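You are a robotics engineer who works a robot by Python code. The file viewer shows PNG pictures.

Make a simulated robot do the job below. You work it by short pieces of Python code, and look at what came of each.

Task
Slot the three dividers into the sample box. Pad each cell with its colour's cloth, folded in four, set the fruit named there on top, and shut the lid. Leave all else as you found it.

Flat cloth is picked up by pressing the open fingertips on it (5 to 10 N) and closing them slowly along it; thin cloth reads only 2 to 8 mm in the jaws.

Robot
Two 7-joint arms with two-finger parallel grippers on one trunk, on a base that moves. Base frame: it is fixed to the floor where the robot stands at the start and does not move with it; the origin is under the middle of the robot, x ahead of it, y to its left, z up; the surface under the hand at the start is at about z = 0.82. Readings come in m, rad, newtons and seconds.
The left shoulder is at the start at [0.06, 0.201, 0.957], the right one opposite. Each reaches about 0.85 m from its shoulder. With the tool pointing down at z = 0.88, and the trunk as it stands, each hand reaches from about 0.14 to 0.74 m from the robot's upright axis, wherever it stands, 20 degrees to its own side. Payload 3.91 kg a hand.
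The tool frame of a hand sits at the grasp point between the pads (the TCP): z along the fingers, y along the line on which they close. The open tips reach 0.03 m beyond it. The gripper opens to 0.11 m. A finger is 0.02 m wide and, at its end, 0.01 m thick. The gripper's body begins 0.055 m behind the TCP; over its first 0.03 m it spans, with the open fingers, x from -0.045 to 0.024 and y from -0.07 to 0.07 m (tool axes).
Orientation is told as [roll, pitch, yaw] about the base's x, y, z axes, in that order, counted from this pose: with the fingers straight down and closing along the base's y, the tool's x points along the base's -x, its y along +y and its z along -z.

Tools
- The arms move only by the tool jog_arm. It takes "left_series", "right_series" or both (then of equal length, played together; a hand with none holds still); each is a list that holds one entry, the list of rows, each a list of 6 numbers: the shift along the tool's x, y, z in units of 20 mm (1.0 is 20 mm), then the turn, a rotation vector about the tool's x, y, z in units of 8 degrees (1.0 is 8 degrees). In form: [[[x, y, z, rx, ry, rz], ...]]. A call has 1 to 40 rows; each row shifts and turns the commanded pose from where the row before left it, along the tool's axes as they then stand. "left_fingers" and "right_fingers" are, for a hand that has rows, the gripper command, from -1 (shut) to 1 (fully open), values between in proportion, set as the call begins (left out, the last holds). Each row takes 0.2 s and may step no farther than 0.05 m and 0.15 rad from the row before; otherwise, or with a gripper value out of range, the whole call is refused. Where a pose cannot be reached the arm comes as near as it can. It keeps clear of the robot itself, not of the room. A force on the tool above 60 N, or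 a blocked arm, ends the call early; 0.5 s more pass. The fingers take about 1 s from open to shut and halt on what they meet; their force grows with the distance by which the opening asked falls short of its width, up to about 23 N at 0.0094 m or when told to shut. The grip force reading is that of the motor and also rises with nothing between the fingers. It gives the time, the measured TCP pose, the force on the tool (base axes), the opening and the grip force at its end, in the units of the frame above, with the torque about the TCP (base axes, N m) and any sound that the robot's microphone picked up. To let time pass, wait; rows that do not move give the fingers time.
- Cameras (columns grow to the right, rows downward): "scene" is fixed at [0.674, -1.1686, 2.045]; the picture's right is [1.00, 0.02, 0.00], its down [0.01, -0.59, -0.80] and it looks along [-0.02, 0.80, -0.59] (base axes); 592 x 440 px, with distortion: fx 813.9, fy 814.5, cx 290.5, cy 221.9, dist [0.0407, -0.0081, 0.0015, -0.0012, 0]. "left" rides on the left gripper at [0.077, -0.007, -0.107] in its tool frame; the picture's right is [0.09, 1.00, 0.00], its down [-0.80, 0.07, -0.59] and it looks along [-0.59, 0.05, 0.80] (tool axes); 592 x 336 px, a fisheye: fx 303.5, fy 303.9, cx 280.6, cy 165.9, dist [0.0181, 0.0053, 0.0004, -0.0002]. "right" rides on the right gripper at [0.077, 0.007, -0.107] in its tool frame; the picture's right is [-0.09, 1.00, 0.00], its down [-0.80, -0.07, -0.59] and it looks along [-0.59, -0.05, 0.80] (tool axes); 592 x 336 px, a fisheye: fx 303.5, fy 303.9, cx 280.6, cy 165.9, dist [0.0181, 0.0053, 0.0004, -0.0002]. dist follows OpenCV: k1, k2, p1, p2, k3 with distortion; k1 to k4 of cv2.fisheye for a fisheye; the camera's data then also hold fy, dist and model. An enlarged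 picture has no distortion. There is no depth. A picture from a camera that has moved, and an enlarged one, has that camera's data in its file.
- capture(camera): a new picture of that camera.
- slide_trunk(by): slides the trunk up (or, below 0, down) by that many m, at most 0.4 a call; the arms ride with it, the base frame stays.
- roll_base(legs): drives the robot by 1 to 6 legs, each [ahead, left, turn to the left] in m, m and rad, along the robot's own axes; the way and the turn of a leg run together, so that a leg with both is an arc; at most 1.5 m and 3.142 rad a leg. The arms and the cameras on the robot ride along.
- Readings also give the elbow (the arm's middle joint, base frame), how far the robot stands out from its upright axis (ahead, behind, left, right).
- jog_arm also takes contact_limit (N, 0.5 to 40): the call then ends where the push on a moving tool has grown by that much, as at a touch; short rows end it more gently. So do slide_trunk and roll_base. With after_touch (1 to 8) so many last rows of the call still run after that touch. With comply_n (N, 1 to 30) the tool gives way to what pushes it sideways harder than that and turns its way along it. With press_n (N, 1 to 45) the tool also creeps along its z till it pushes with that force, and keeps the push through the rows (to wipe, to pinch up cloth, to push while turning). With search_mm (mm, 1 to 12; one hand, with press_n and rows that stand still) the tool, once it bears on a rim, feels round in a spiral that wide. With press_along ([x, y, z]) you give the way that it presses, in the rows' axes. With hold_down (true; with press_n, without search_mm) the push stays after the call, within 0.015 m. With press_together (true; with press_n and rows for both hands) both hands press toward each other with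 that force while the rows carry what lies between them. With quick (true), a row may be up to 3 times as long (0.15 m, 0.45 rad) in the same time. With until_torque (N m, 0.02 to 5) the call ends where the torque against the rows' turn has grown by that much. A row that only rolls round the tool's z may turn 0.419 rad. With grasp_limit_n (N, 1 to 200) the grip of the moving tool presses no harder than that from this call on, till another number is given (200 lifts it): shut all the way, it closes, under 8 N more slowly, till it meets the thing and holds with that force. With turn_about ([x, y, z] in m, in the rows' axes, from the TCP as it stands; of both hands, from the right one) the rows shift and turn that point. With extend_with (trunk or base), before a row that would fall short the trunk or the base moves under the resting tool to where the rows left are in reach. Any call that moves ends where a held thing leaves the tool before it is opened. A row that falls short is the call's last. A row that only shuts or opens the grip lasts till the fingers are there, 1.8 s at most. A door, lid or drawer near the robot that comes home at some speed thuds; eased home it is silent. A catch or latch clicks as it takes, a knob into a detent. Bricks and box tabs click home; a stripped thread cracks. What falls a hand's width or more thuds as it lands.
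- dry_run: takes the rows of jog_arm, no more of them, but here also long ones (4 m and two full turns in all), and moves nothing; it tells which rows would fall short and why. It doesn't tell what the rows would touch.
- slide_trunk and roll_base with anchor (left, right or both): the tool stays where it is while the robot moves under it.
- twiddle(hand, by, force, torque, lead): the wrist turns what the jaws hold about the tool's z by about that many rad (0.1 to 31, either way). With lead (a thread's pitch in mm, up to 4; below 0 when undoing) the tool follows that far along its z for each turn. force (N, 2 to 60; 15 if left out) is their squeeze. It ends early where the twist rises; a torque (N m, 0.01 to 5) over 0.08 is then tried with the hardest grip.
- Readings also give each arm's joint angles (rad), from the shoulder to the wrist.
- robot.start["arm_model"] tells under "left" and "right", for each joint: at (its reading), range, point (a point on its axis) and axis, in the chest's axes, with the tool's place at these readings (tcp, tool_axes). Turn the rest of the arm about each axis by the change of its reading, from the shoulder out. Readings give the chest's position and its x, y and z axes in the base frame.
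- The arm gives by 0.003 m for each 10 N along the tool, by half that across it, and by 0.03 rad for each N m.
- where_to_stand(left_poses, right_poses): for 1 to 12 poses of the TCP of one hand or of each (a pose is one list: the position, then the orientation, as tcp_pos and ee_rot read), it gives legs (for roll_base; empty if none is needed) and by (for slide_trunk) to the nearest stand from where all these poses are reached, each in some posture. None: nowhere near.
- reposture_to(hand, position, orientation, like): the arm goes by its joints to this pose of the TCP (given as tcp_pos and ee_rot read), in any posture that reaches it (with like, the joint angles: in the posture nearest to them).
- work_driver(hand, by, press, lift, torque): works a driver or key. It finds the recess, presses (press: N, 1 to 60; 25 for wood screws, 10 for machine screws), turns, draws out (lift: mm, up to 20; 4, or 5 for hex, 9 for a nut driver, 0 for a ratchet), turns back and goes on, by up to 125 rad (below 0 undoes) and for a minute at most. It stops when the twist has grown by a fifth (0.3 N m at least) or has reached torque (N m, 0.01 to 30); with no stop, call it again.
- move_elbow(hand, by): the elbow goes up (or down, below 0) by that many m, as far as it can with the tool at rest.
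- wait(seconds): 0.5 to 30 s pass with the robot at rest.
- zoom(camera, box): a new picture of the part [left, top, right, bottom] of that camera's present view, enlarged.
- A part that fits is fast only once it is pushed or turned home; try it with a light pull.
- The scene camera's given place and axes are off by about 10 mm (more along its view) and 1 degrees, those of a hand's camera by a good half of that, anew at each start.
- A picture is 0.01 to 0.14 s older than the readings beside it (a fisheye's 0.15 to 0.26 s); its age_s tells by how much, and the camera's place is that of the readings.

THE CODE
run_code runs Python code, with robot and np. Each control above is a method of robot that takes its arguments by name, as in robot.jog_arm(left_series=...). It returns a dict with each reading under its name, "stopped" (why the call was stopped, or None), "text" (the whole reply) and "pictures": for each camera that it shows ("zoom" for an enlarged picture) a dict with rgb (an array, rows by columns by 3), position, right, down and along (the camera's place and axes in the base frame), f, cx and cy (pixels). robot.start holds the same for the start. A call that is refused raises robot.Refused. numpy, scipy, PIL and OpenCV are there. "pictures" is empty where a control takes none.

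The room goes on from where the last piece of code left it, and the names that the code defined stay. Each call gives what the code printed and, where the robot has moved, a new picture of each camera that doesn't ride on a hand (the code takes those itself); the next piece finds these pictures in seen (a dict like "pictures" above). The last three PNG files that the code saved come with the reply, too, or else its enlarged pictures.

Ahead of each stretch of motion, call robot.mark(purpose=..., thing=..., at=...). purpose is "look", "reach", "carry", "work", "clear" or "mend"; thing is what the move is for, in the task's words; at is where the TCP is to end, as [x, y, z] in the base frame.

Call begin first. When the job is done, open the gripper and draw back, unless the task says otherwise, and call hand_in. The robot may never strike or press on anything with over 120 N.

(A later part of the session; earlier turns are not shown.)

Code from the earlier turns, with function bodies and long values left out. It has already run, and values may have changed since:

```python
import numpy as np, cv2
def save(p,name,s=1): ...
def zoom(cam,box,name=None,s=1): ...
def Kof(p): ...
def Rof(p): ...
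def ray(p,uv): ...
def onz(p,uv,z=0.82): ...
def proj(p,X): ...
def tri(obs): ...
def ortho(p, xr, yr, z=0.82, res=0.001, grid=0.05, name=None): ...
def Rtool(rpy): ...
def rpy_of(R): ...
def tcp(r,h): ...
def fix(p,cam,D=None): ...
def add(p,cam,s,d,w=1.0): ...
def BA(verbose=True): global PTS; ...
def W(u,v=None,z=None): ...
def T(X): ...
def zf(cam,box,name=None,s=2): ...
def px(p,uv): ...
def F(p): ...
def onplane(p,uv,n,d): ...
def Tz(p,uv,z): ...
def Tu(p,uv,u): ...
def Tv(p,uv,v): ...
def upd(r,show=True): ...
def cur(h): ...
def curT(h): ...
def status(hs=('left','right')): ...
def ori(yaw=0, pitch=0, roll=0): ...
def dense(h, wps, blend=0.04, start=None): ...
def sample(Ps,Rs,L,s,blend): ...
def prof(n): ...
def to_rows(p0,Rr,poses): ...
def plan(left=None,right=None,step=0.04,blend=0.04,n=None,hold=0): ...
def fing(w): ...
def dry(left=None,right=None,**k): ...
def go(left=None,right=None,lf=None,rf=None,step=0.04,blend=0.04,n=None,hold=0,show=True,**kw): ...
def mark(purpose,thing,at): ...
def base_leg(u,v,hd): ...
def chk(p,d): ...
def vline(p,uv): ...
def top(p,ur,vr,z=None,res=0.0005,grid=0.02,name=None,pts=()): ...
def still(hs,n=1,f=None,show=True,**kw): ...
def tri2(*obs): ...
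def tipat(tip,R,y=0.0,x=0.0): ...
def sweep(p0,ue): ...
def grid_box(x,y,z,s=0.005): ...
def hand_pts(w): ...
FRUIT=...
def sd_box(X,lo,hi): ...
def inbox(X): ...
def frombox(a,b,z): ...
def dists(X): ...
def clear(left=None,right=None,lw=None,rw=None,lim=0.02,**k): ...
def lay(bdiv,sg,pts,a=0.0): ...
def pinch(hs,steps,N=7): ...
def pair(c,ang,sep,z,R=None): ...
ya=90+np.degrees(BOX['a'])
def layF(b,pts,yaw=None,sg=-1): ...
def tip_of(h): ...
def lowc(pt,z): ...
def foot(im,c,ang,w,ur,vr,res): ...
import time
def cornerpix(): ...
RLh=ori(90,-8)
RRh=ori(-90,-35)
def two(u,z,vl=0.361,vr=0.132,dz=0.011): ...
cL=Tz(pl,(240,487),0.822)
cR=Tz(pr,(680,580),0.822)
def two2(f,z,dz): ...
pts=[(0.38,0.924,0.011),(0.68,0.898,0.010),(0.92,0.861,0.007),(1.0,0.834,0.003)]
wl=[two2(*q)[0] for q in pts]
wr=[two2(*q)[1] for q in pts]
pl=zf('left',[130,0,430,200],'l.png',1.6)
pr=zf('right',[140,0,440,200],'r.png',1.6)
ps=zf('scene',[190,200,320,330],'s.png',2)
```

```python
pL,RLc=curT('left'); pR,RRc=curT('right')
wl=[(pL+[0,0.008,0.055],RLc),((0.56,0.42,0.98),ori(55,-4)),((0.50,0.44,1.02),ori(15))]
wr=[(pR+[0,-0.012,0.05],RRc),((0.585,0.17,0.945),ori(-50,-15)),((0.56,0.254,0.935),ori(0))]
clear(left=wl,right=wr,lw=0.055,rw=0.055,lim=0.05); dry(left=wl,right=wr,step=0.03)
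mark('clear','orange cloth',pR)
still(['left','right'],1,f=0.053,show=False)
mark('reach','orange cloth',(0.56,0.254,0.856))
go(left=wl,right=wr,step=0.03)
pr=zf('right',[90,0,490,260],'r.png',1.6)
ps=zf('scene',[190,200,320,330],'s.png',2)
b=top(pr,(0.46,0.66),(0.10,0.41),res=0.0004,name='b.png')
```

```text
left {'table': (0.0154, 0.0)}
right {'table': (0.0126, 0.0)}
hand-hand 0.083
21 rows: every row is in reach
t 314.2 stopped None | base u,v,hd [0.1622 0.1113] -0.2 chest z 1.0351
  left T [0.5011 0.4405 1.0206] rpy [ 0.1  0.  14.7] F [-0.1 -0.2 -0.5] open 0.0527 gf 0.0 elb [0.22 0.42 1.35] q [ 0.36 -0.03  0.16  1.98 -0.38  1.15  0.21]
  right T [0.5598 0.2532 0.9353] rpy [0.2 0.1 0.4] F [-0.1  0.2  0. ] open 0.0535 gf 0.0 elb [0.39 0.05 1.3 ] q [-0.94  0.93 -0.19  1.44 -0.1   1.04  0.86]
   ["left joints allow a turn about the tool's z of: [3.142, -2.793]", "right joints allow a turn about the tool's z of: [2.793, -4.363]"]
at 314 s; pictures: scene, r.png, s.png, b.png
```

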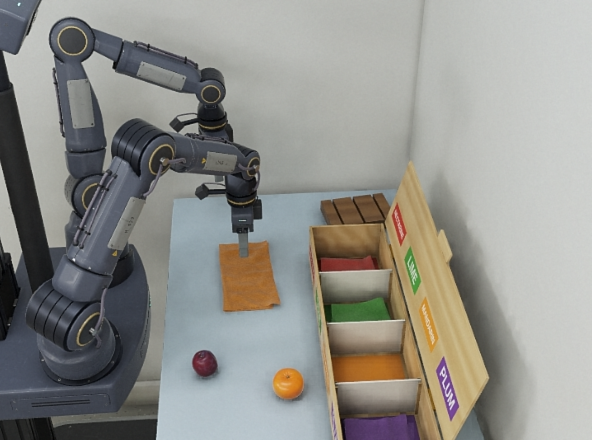

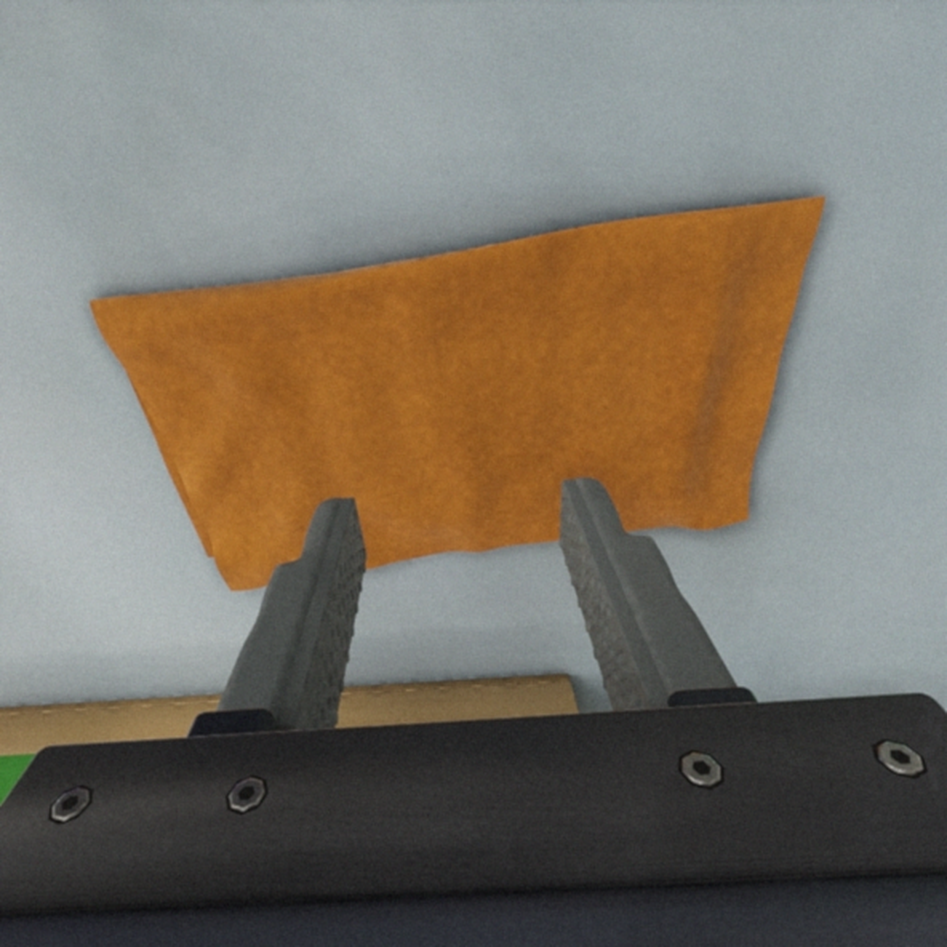

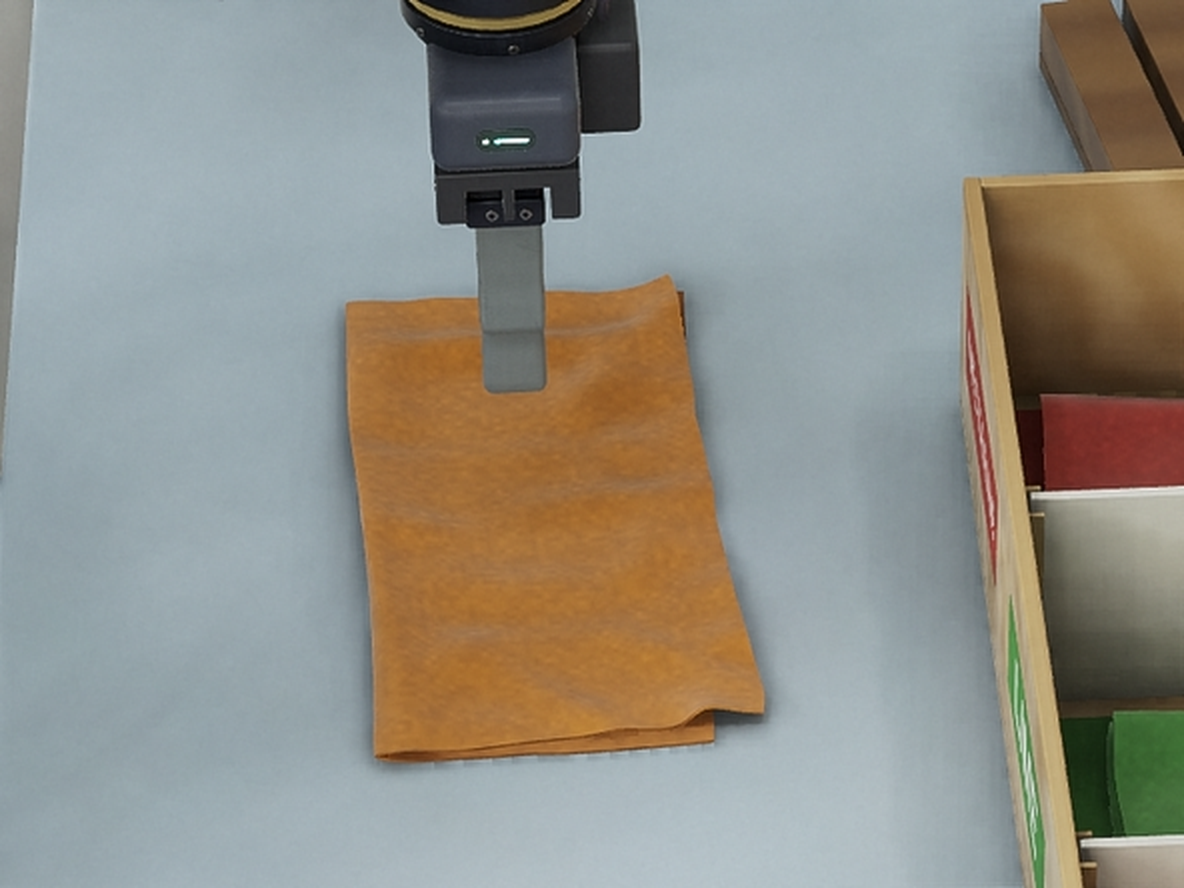

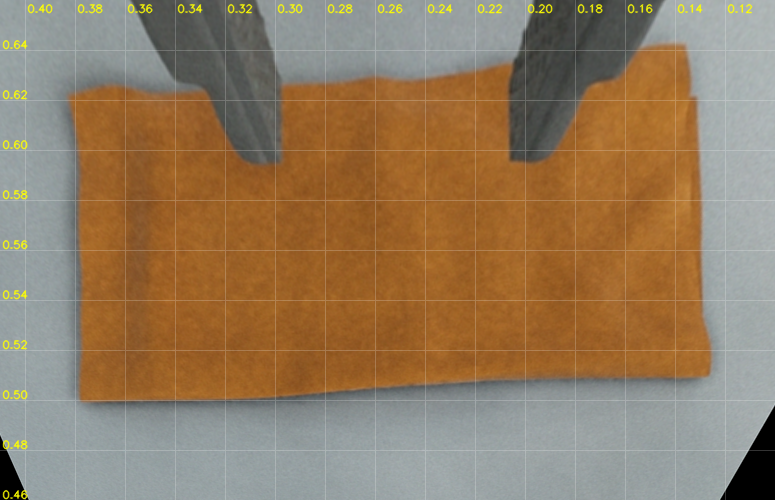

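```python
mark('reach','orange cloth',(0.5655,0.254,0.856))
go(right=[((0.5655,0.254,0.857),ori(1))],rf=0.05,step=0.025,show=False)
mark('work','orange cloth',(0.5655,0.254,0.856))
still(['right'],3,press_n=8)
for f in (0.035,0.02,0.0): still(['right'],1,f=f,press_n=8,show=(f==0.0))
pr=zf('right',[90,0,490,260],'r.png',1.6)
ps=zf('scene',[190,200,320,330],'s.png',2)
```

```text
t 316.5 stopped None | base u,v,hd [0.1622 0.1113] -0.2 chest z 1.0353
  left T [0.5007 0.4402 1.021 ] rpy [ 0.2  0.  14.7] F [-0.2 -0.3 -0.5] open 0.0527 gf 0.1 elb [0.22 0.42 1.35] q [ 0.36 -0.03  0.16  1.98 -0.38  1.15  0.21]
  right T [0.5654 0.2545 0.852 ] rpy [-0.  -0.3  0.9] F [-0.9 -1.1  9.3] open 0.0505 gf 0.0 elb [0.41 0.07 1.26] q [-0.9   1.09 -0.19  1.46 -0.11  0.85  0.85]
   ["right joints allow a turn about the tool's z of: [2.793, -4.538]"]
t 324.1 stopped None | base u,v,hd [0.1622 0.1113] -0.2 chest z 1.0351
  left T [0.5008 0.4405 1.0209] rpy [ 0.1  0.  14.8] F [-0.3 -0.2 -0.4] open 0.0527 gf 0.1 elb [0.22 0.42 1.35] q [ 0.36 -0.03  0.16  1.98 -0.38  1.15  0.21]
  right T [0.5662 0.2554 0.852 ] rpy [ 0.4 -0.1  0.9] F [-0.6  1.   8.3] open 0.004 gf 5.9 elb [0.41 0.07 1.26] q [-0.89  1.09 -0.18  1.46 -0.11  0.84  0.85]
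   ["right joints allow a turn about the tool's z of: [2.793, -4.538]"]
at 324 s; pictures: scene, r.png, s.png
```

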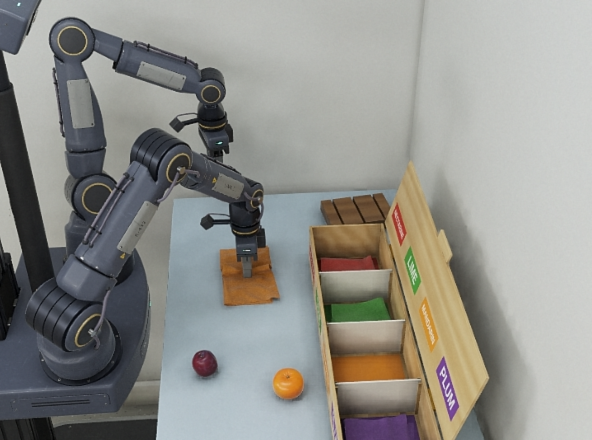

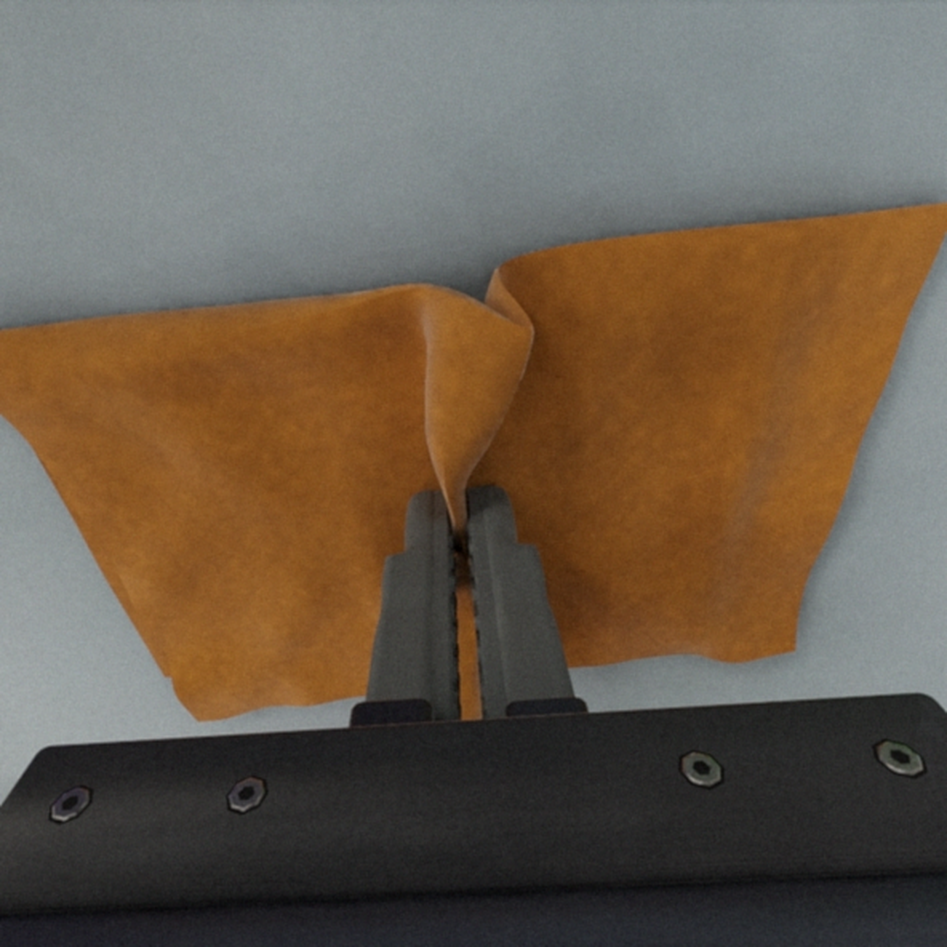

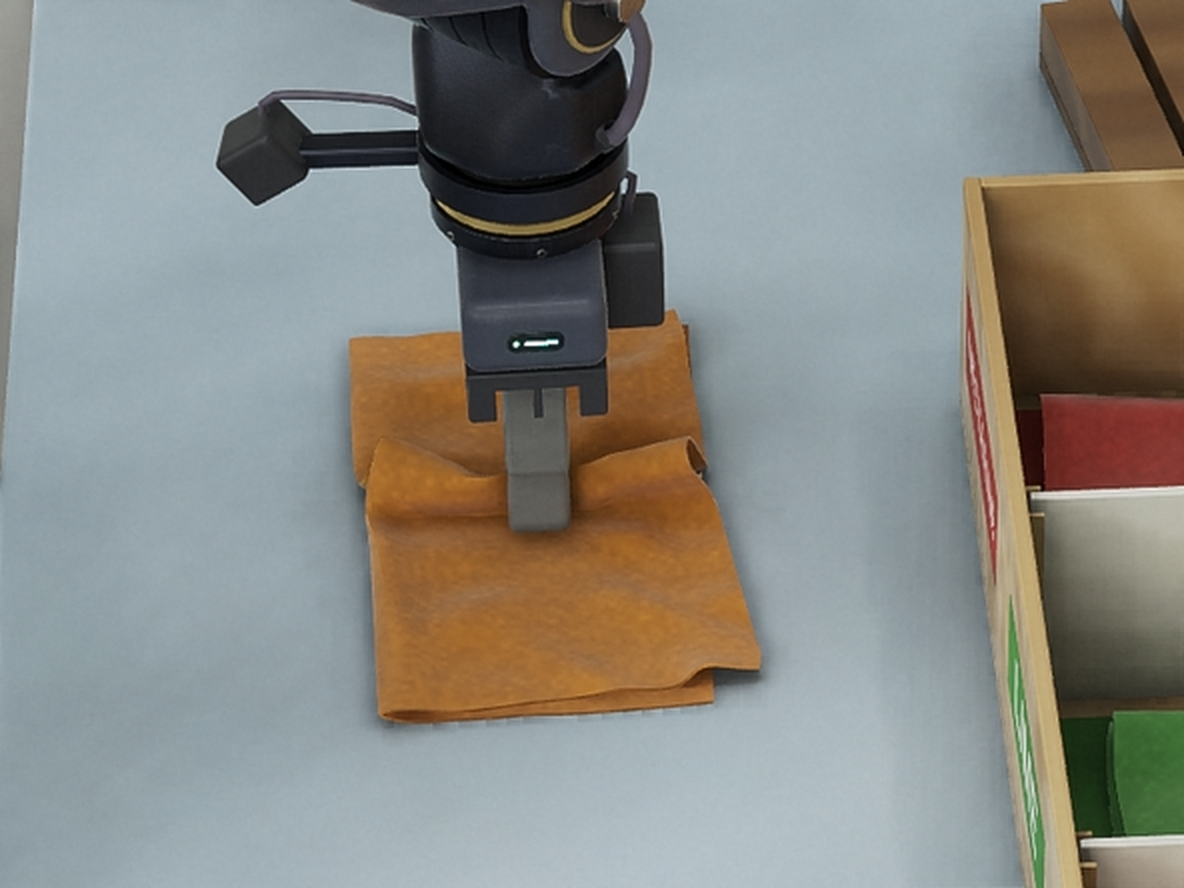

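```python
b=-0.082
wr=[((0.566,0.254,0.93),ori(1)),((0.575,0.22,1.02),ori(8)),((0.60,0.05,1.055),ori(55))]+layF(b,[(-0.105,1.02,0)])
clear(right=wr,lim=0.05); dry(right=wr,step=0.025)
mark('carry','orange cloth',wr[-1][0])
go(right=wr,step=0.025)
time.sleep(1.5)
pr=zf('right',[110,0,470,260],'r.png',1.6)
ps=zf('scene',[200,250,400,440],'s.png',2)
```

```text
right {'table': (0.004, 0.0)}
hand-hand 0.085
26 rows: every row is in reach
t 330.7 stopped None | base u,v,hd [0.1622 0.1113] -0.2 chest z 1.0351
  left T [0.5011 0.4397 1.0211] rpy [ 0.2  0.  14.8] F [-0.2 -0.2 -0.5] open 0.0527 gf 0.1 elb [0.22 0.42 1.35] q [ 0.36 -0.03  0.16  1.98 -0.38  1.15  0.21]
  right T [ 0.6132 -0.1061  1.0479] rpy [ 0.1  0.4 89. ] F [-0.1  0.2  0. ] open 0.0037 gf 5.2 elb [ 0.32 -0.18  1.34] q [-0.19  0.3  -0.04  1.63 -0.35  1.28 -1.29]
   ["right joints allow a turn about the tool's z of: [5.585, -1.745]"]
at 331 s; pictures: scene, r.png, s.png
```

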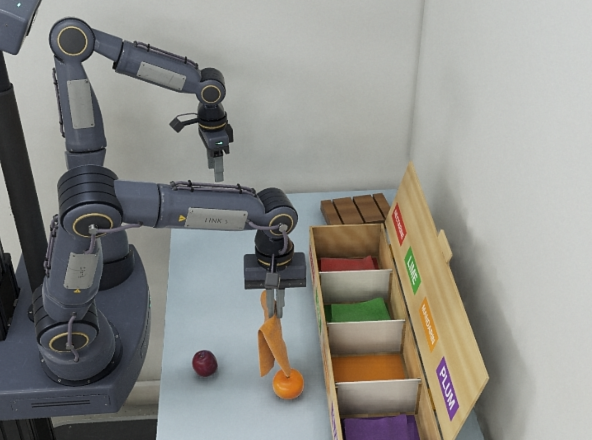

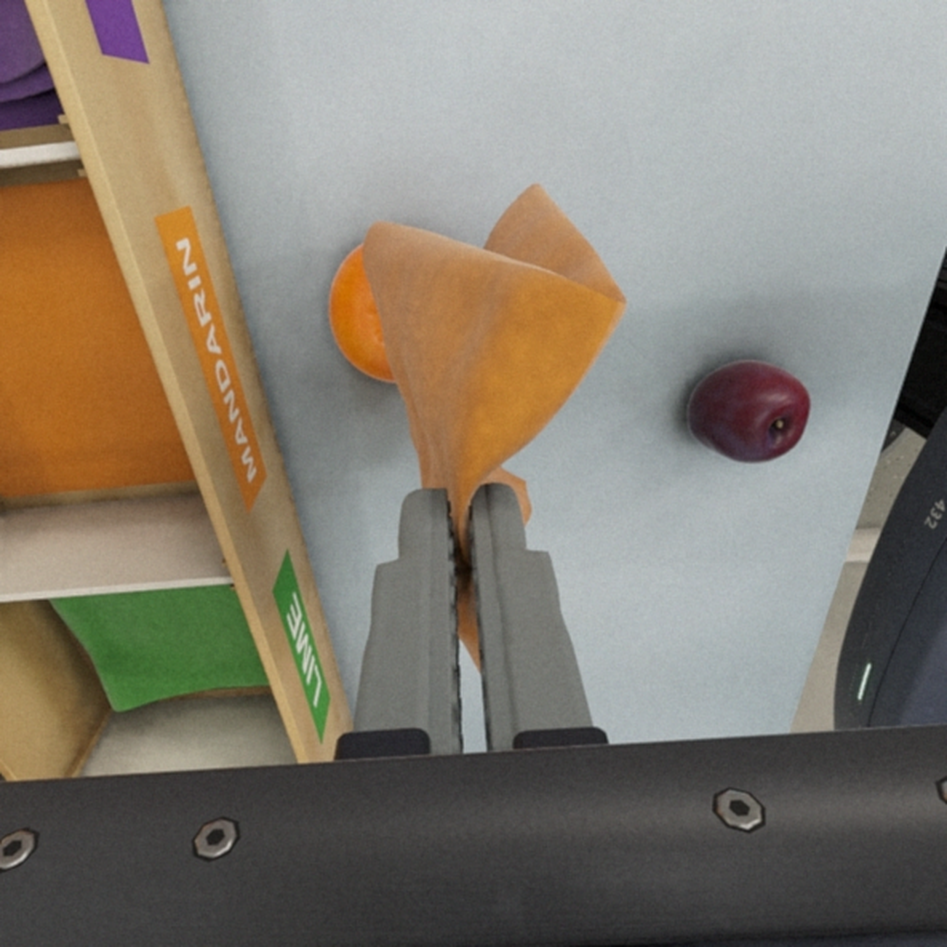

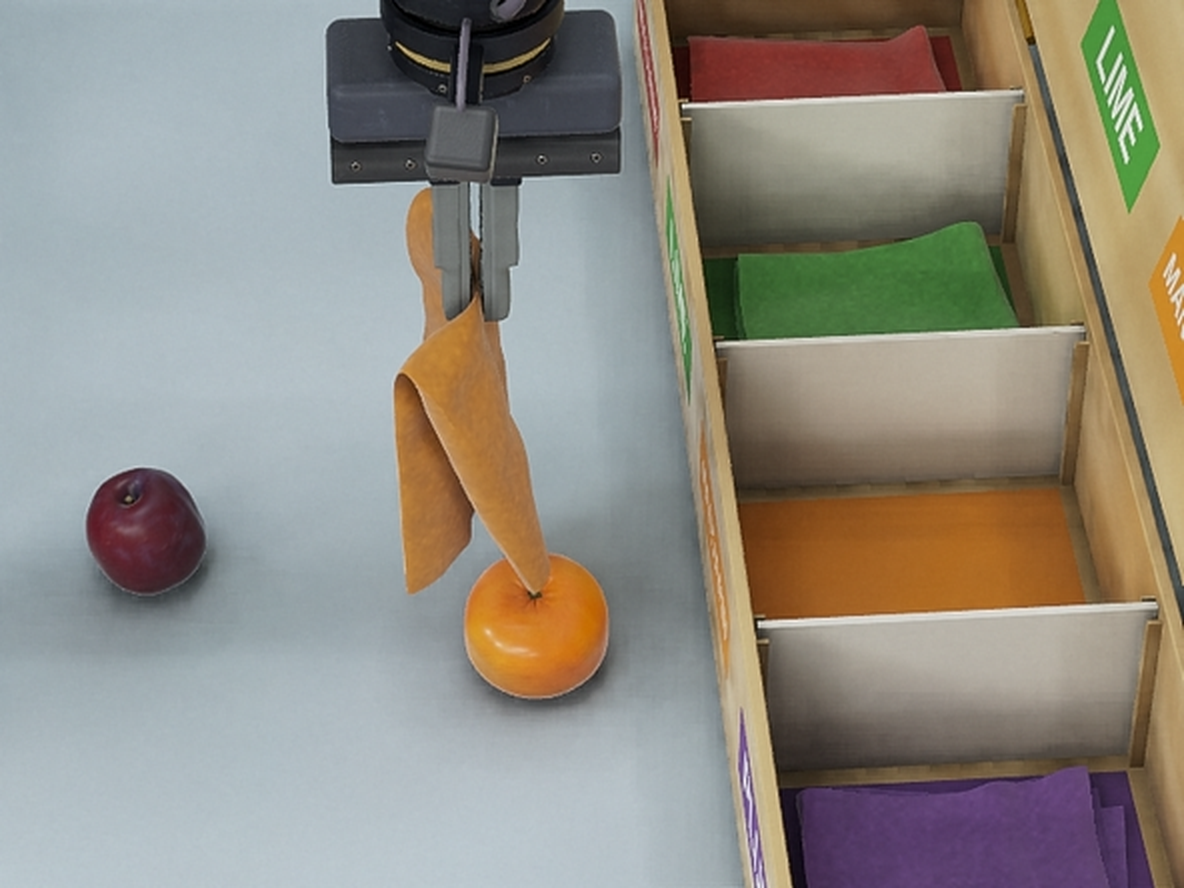

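```python
print(tri2((pr,(626,300)),(ps,(397,376))),tri2((pr,(538,185)),(ps,(411,594))),tri2((pr,(377,224)),(ps,(538,592))))
print(frombox(0,b,0.83))
wr=layF(b,[(-0.035,0.985,0),(0.012,0.95,3),(0.058,0.884,6),(0.090,0.859,8),(0.120,0.841,10)])
clear(right=wr,rw=0.04,lim=0.03); dry(right=wr,step=0.02)
```

```text
(array([ 0.5796, -0.1538,  1.0266]), [0.001, 0.001]) (array([ 0.5815, -0.1642,  0.9155]), [0.0014, 0.0014]) (array([ 0.634 , -0.1576,  0.9049]), [0.0009, 0.0009])
[ 0.8017 -0.109   0.83  ]
right {'front': (0.002, 0.57), 'back': (0.014, 0.98), 'lid': (0.0156, 0.98), 'table': (0.0157, 0.98)}
hand-hand 0.448
17 rows: every row is in reach
at 331 s; pictures: scene
```

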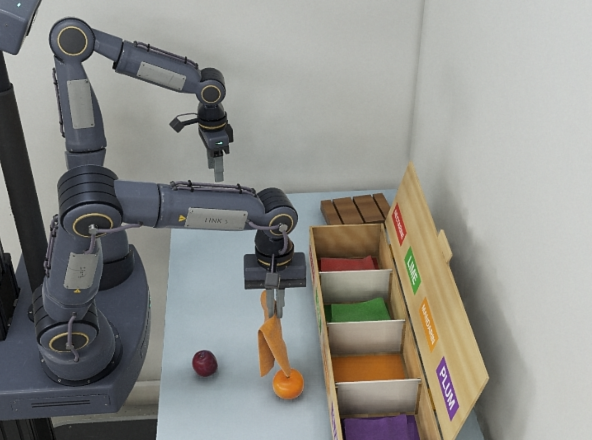

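```python
b=-0.085
wr=layF(b,[(-0.035,0.985,0),(0.012,0.95,3),(0.058,0.884,6),(0.090,0.859,8),(0.120,0.841,10)])
res=clear(right=wr,rw=0.004,lim=0.03)
assert min(v[0] for v in res['right'].values())>0.008
mark('carry','orange cloth',wr[-1][0])
go(right=wr,step=0.02)
pr=zf('right',[110,0,470,260],'r.png',1.6)
ps=zf('scene',[290,290,440,440],'s.png',2)
```

```text
right {'front': (0.0171, 0.53), 'back': (0.0163, 0.98), 'lid': (0.0156, 0.98), 'table': (0.0188, 0.98)}
hand-hand 0.448
t 334.9 stopped None | base u,v,hd [0.1622 0.1113] -0.2 chest z 1.0351
  left T [0.5009 0.4398 1.0212] rpy [ 0.2  0.  14.8] F [-0.3 -0.4 -0.4] open 0.0527 gf 0.0 elb [0.21 0.42 1.35] q [ 0.36 -0.04  0.16  1.98 -0.37  1.15  0.21]
  right T [ 0.834  -0.1118  0.8718] rpy [-10.1   0.1  89.4] F [0. 0. 0.] open 0.0037 gf 5.1 elb [ 0.51 -0.15  1.2 ] q [-0.01  1.03 -0.05  0.98 -0.37  0.98 -1.42]
   ["right joints allow a turn about the tool's z of: [4.887, -1.745]"]
at 335 s; pictures: scene, r.png, s.png
```

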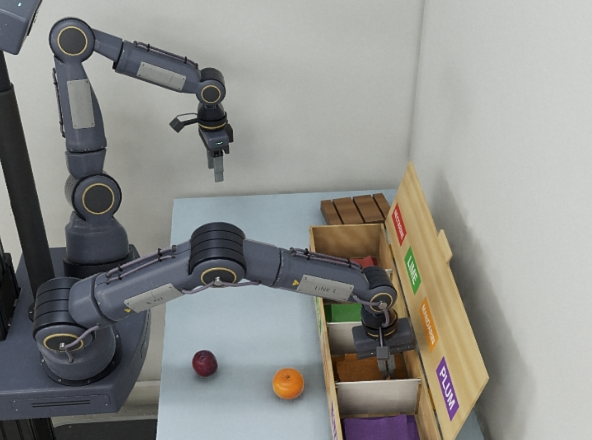

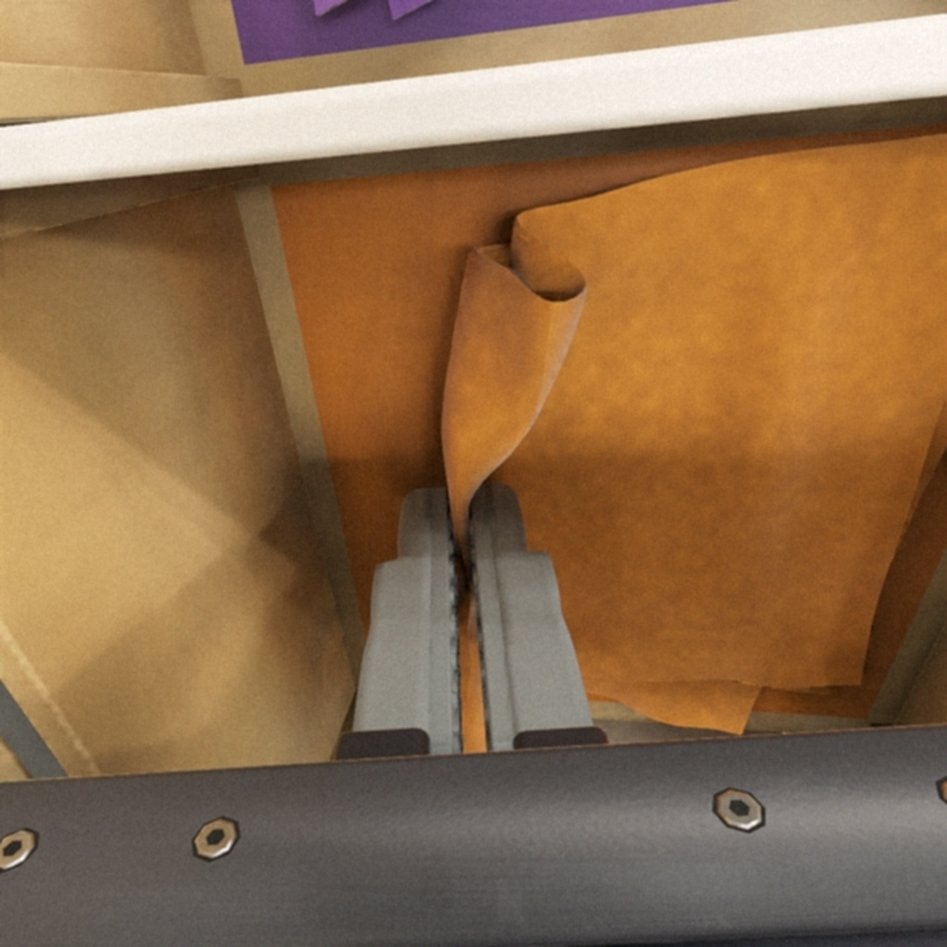

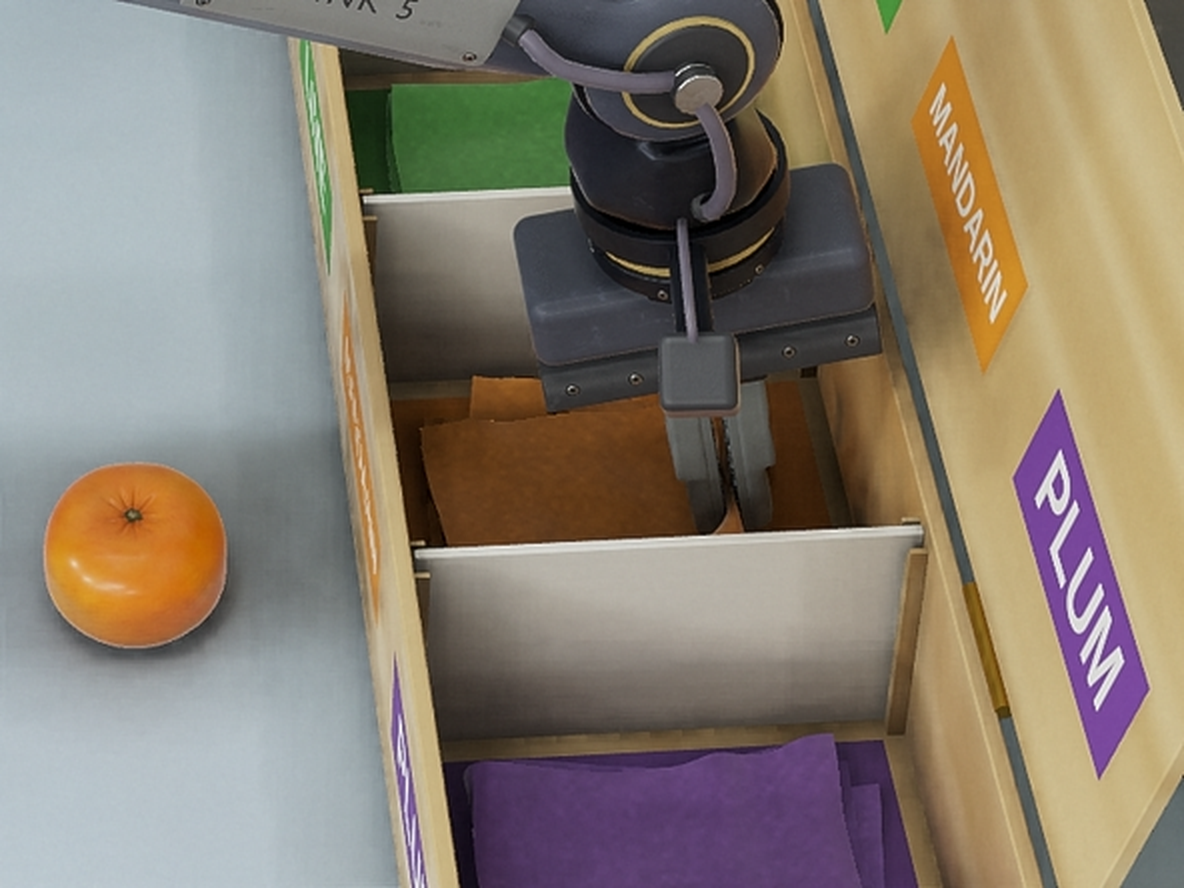

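```python
mark('clear','orange cloth',curT('right')[0]+[-0.04,0,0.11])
still(['right'],1,f=0.038)
pr=zf('right',[110,0,470,260],'r.png',1.6)
ps=zf('scene',[290,290,440,440],'s.png',2)
```

```text
t 336.5 stopped None | base u,v,hd [0.1622 0.1113] -0.2 chest z 1.0351
  left T [0.5011 0.4398 1.0211] rpy [ 0.2  0.  14.8] F [-0.3 -0.4 -0.3] open 0.0527 gf 0.0 elb [0.21 0.42 1.35] q [ 0.36 -0.04  0.16  1.98 -0.37  1.15  0.21]
  right T [ 0.835  -0.1122  0.8721] rpy [-10.    0.1  89.4] F [-0.1  0.2 -0.2] open 0.0377 gf 0.1 elb [ 0.51 -0.15  1.2 ] q [-0.01  1.03 -0.04  0.97 -0.37  0.98 -1.42]
   ["right joints allow a turn about the tool's z of: [4.887, -1.745]"]
at 337 s; pictures: scene, r.png, s.png
```

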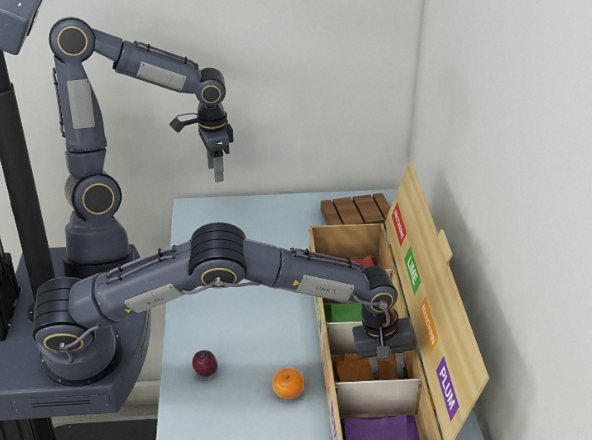

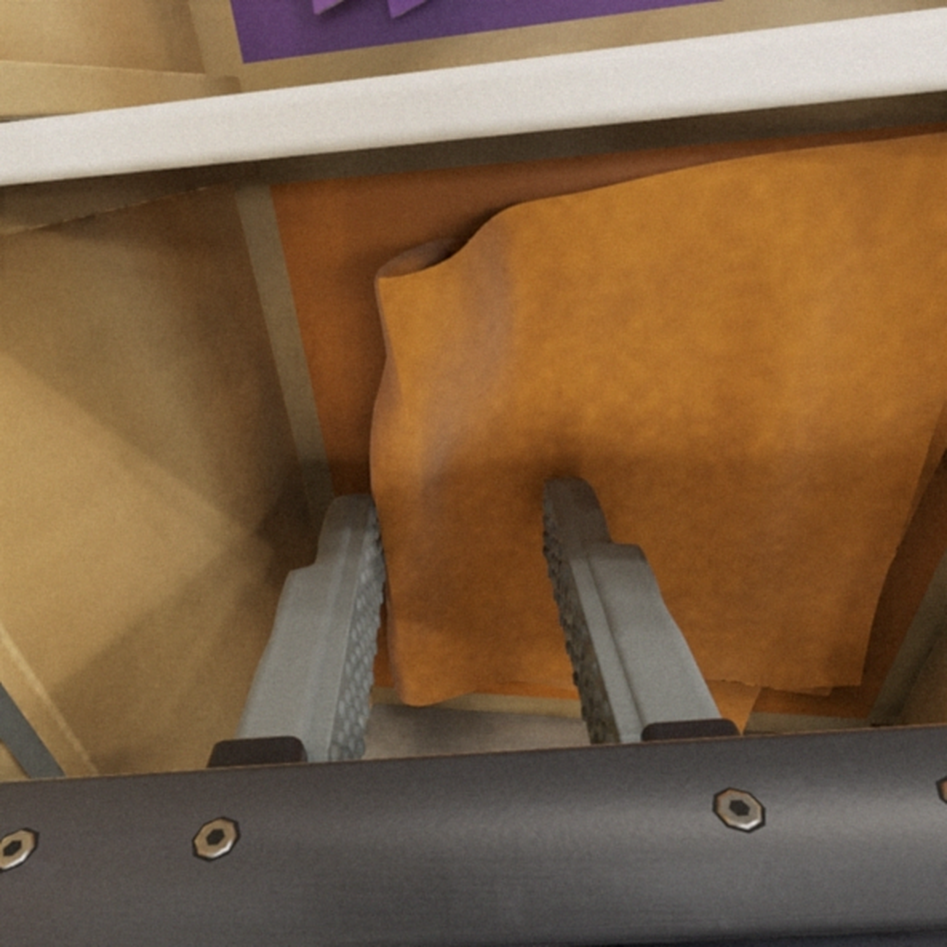

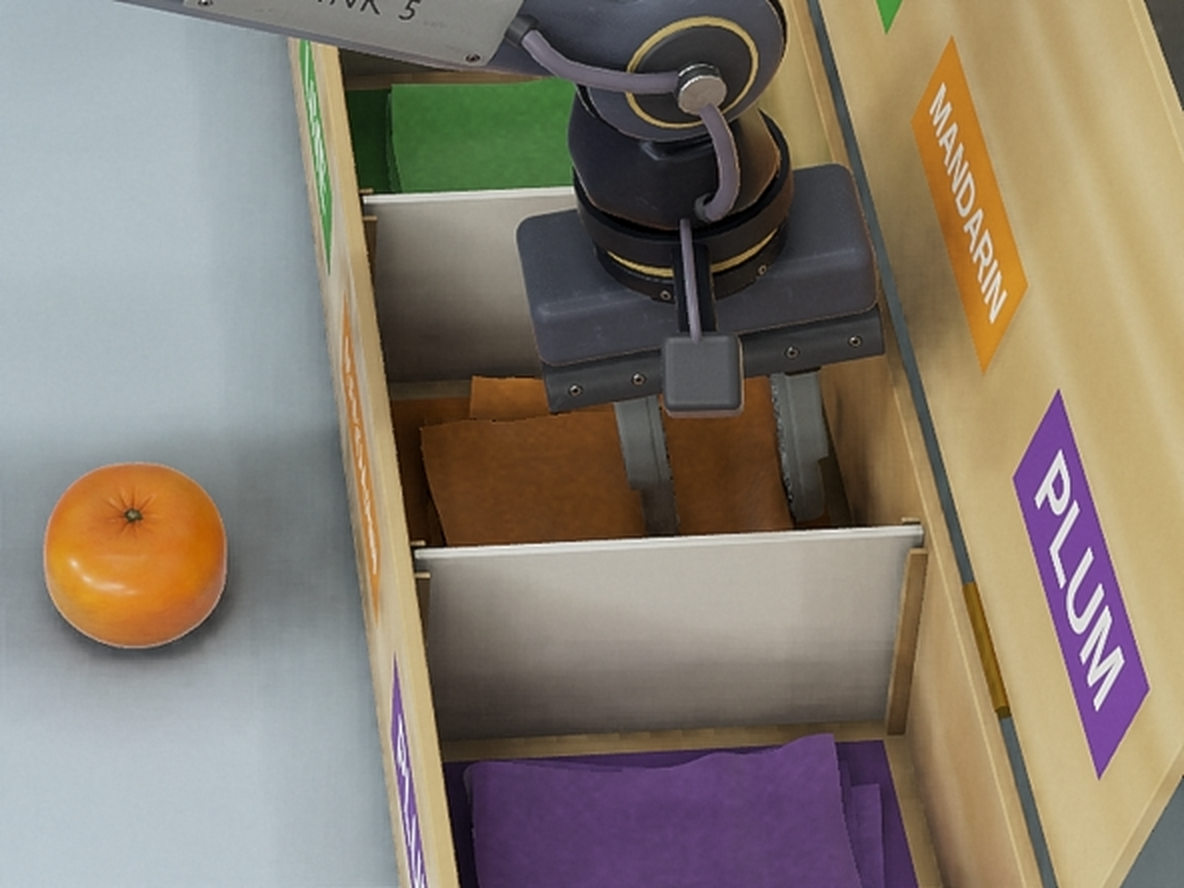

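```python
pR,RRc=curT('right')
wr=[(pR+[-0.004,0,0.045],RRc),(pR+[-0.04,0,0.11],ori(ya,0,-4)),((0.72,-0.116,0.995),ori(ya)),((0.637,-0.119,0.965),ori(ya))]
res=clear(right=wr,rw=0.038,lim=0.03); dry(right=wr,step=0.03)
assert min(v[0] for v in res['right'].values())>0.008
mark('reach','mandarin',(0.637,-0.119,0.852))
go(right=wr,step=0.03)
pr=zf('right',[60,0,420,260],'r.png',1.6)
ps=zf('scene',[260,290,440,440],'s.png',2)
```

```text
right {'back': (0.0145, 0.0), 'lid': (0.0162, 0.0), 'table': (0.0195, 0.0)}
hand-hand 0.464
12 rows: every row is in reach
t 339.4 stopped None | base u,v,hd [0.1622 0.1113] -0.2 chest z 1.0351
  left T [0.501  0.4397 1.0211] rpy [ 0.2  0.1 14.8] F [-0.2 -0.2 -0.5] open 0.0527 gf 0.2 elb [0.22 0.42 1.35] q [ 0.36 -0.03  0.16  1.98 -0.38  1.15  0.21]
  right T [ 0.6358 -0.1194  0.9644] rpy [-0.1 -0.2 89.4] F [ 0.   0.2 -0.1] open 0.0377 gf 0.0 elb [ 0.37 -0.18  1.33] q [-0.11  0.45 -0.08  1.69 -0.36  1.04 -1.34]
   ["right joints allow a turn about the tool's z of: [5.411, -1.92]"]
at 339 s; pictures: scene, r.png, s.png
```

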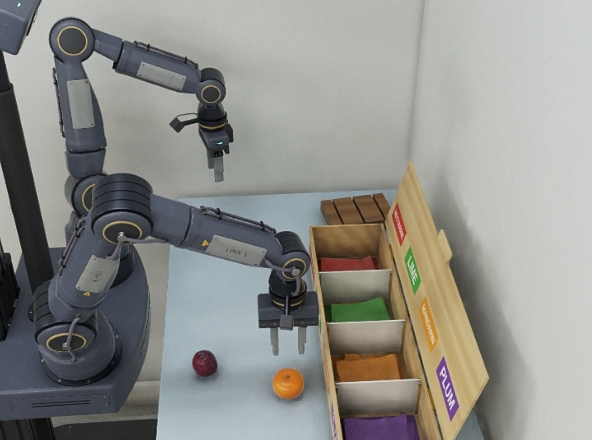

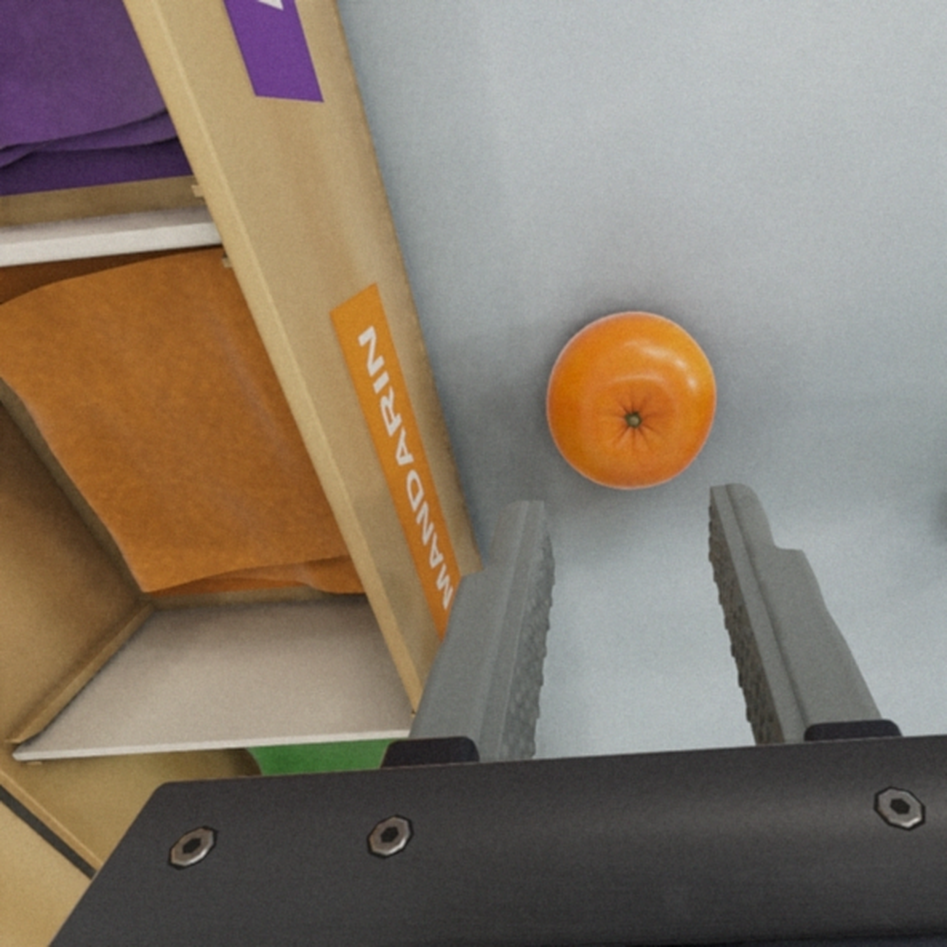

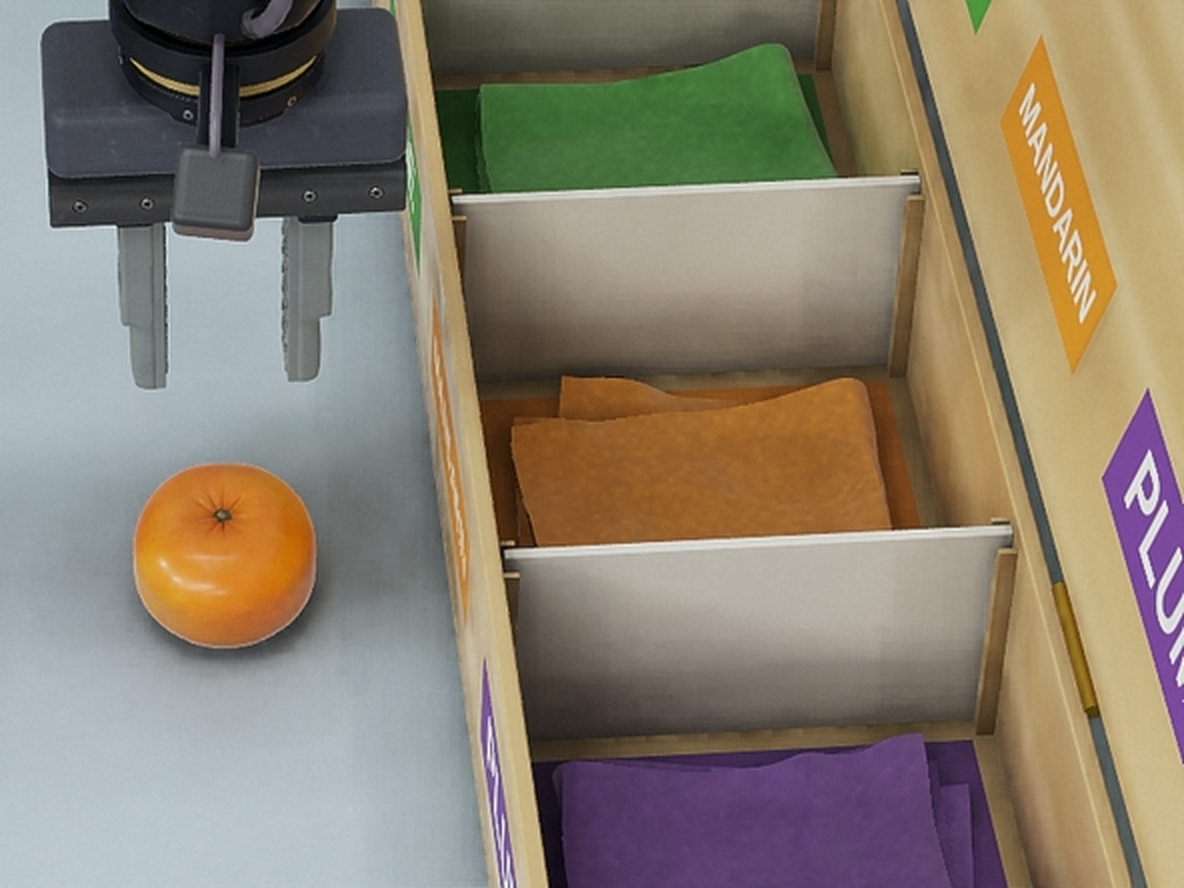

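```python
print('stem',tri2((pr,(633,420)),(ps,(221,516))))
cM,e=tri2((pr,(632,400)),(ps,(225,555))); print('centre',cM,e)
print('width',np.linalg.norm(Tz(pr,(547,402),cM[2])-Tz(pr,(717,398),cM[2])), np.linalg.norm(Tv(ps,(133,555),cM[1])-Tv(ps,(317,555),cM[1])))
pc=zf('right',[20,0,240,200],'r.png',1.6)
for uv in [(513,427),(860,380),(890,528),(535,543)]: print(inbox(np.array([Tz(ps,uv,0.835)])))
print(tri2((pr,(145,591)),(ps,(858,380))))
```

```text
stem (array([ 0.634 , -0.1171,  0.861 ]), [0.0018, 0.0018])
centre [ 0.6345 -0.1176  0.8428] [0.0026, 0.0026]
width 0.06221927247407971 0.062325128274600905
[[-0.0602 -0.0325  0.835 ]]
[[ 0.0644 -0.0178  0.835 ]]
[[ 0.0628 -0.0881  0.835 ]]
[[-0.0586 -0.087   0.835 ]]
(array([ 0.8659, -0.0458,  0.8346]), [0.0006, 0.0006])
at 339 s; pictures: r.png
```

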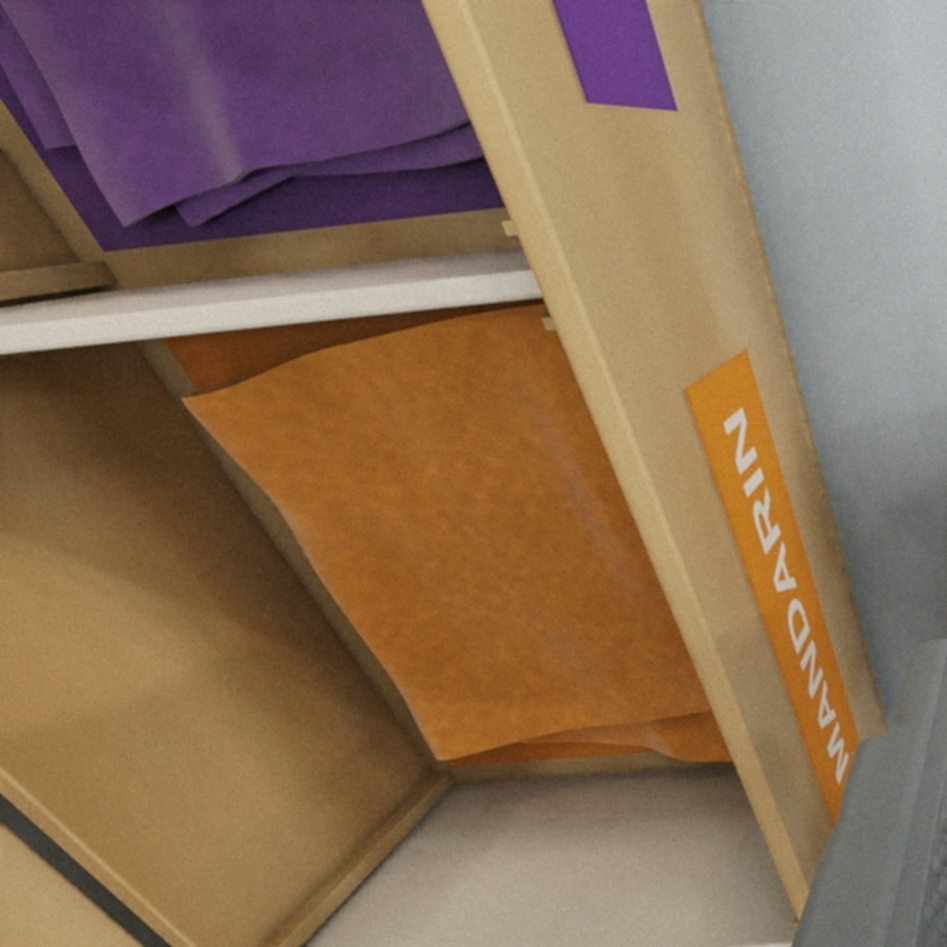

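```python
FRUIT['mandarin']=([0.6345,-0.1176,0.843],0.031)
wr=[((0.6345,-0.1176,0.92),ori(ya)),((0.6345,-0.1176,0.862),ori(ya))]
res=clear(right=wr,rw=0.085,lim=0.03)
assert min(v[0] for v in res['right'].values())>0.008
mark('reach','mandarin',wr[-1][0])
go(right=wr,rf=0.085,step=0.018,show=False)
still(['right'],1,f=0.0,grasp_limit_n=9)
pr=zf('right',[110,0,470,260],'r.png',1.6)
```

```text
right {'front': (0.0196, 0.79), 'table': (0.012, 0.95), 'mandarin': (0.0115, 0.95)}
hand-hand 0.461
t 343.4 stopped None | base u,v,hd [0.1622 0.1113] -0.2 chest z 1.035
  left T [0.501  0.4397 1.0212] rpy [ 0.2  0.  14.8] F [-0.1 -0.4 -0.5] open 0.0527 gf 0.0 elb [0.21 0.42 1.35] q [ 0.36 -0.04  0.16  1.98 -0.37  1.15  0.21]
  right T [ 0.6343 -0.1176  0.8618] rpy [-0.1  0.  89.4] F [-0.1  0.1  0. ] open 0.058 gf 7.0 elb [ 0.42 -0.17  1.29] q [-0.05  0.64 -0.11  1.78 -0.42  0.76 -1.29]
   ["right joints allow a turn about the tool's z of: [5.411, -2.094]"]
at 343 s; pictures: scene, r.png
```

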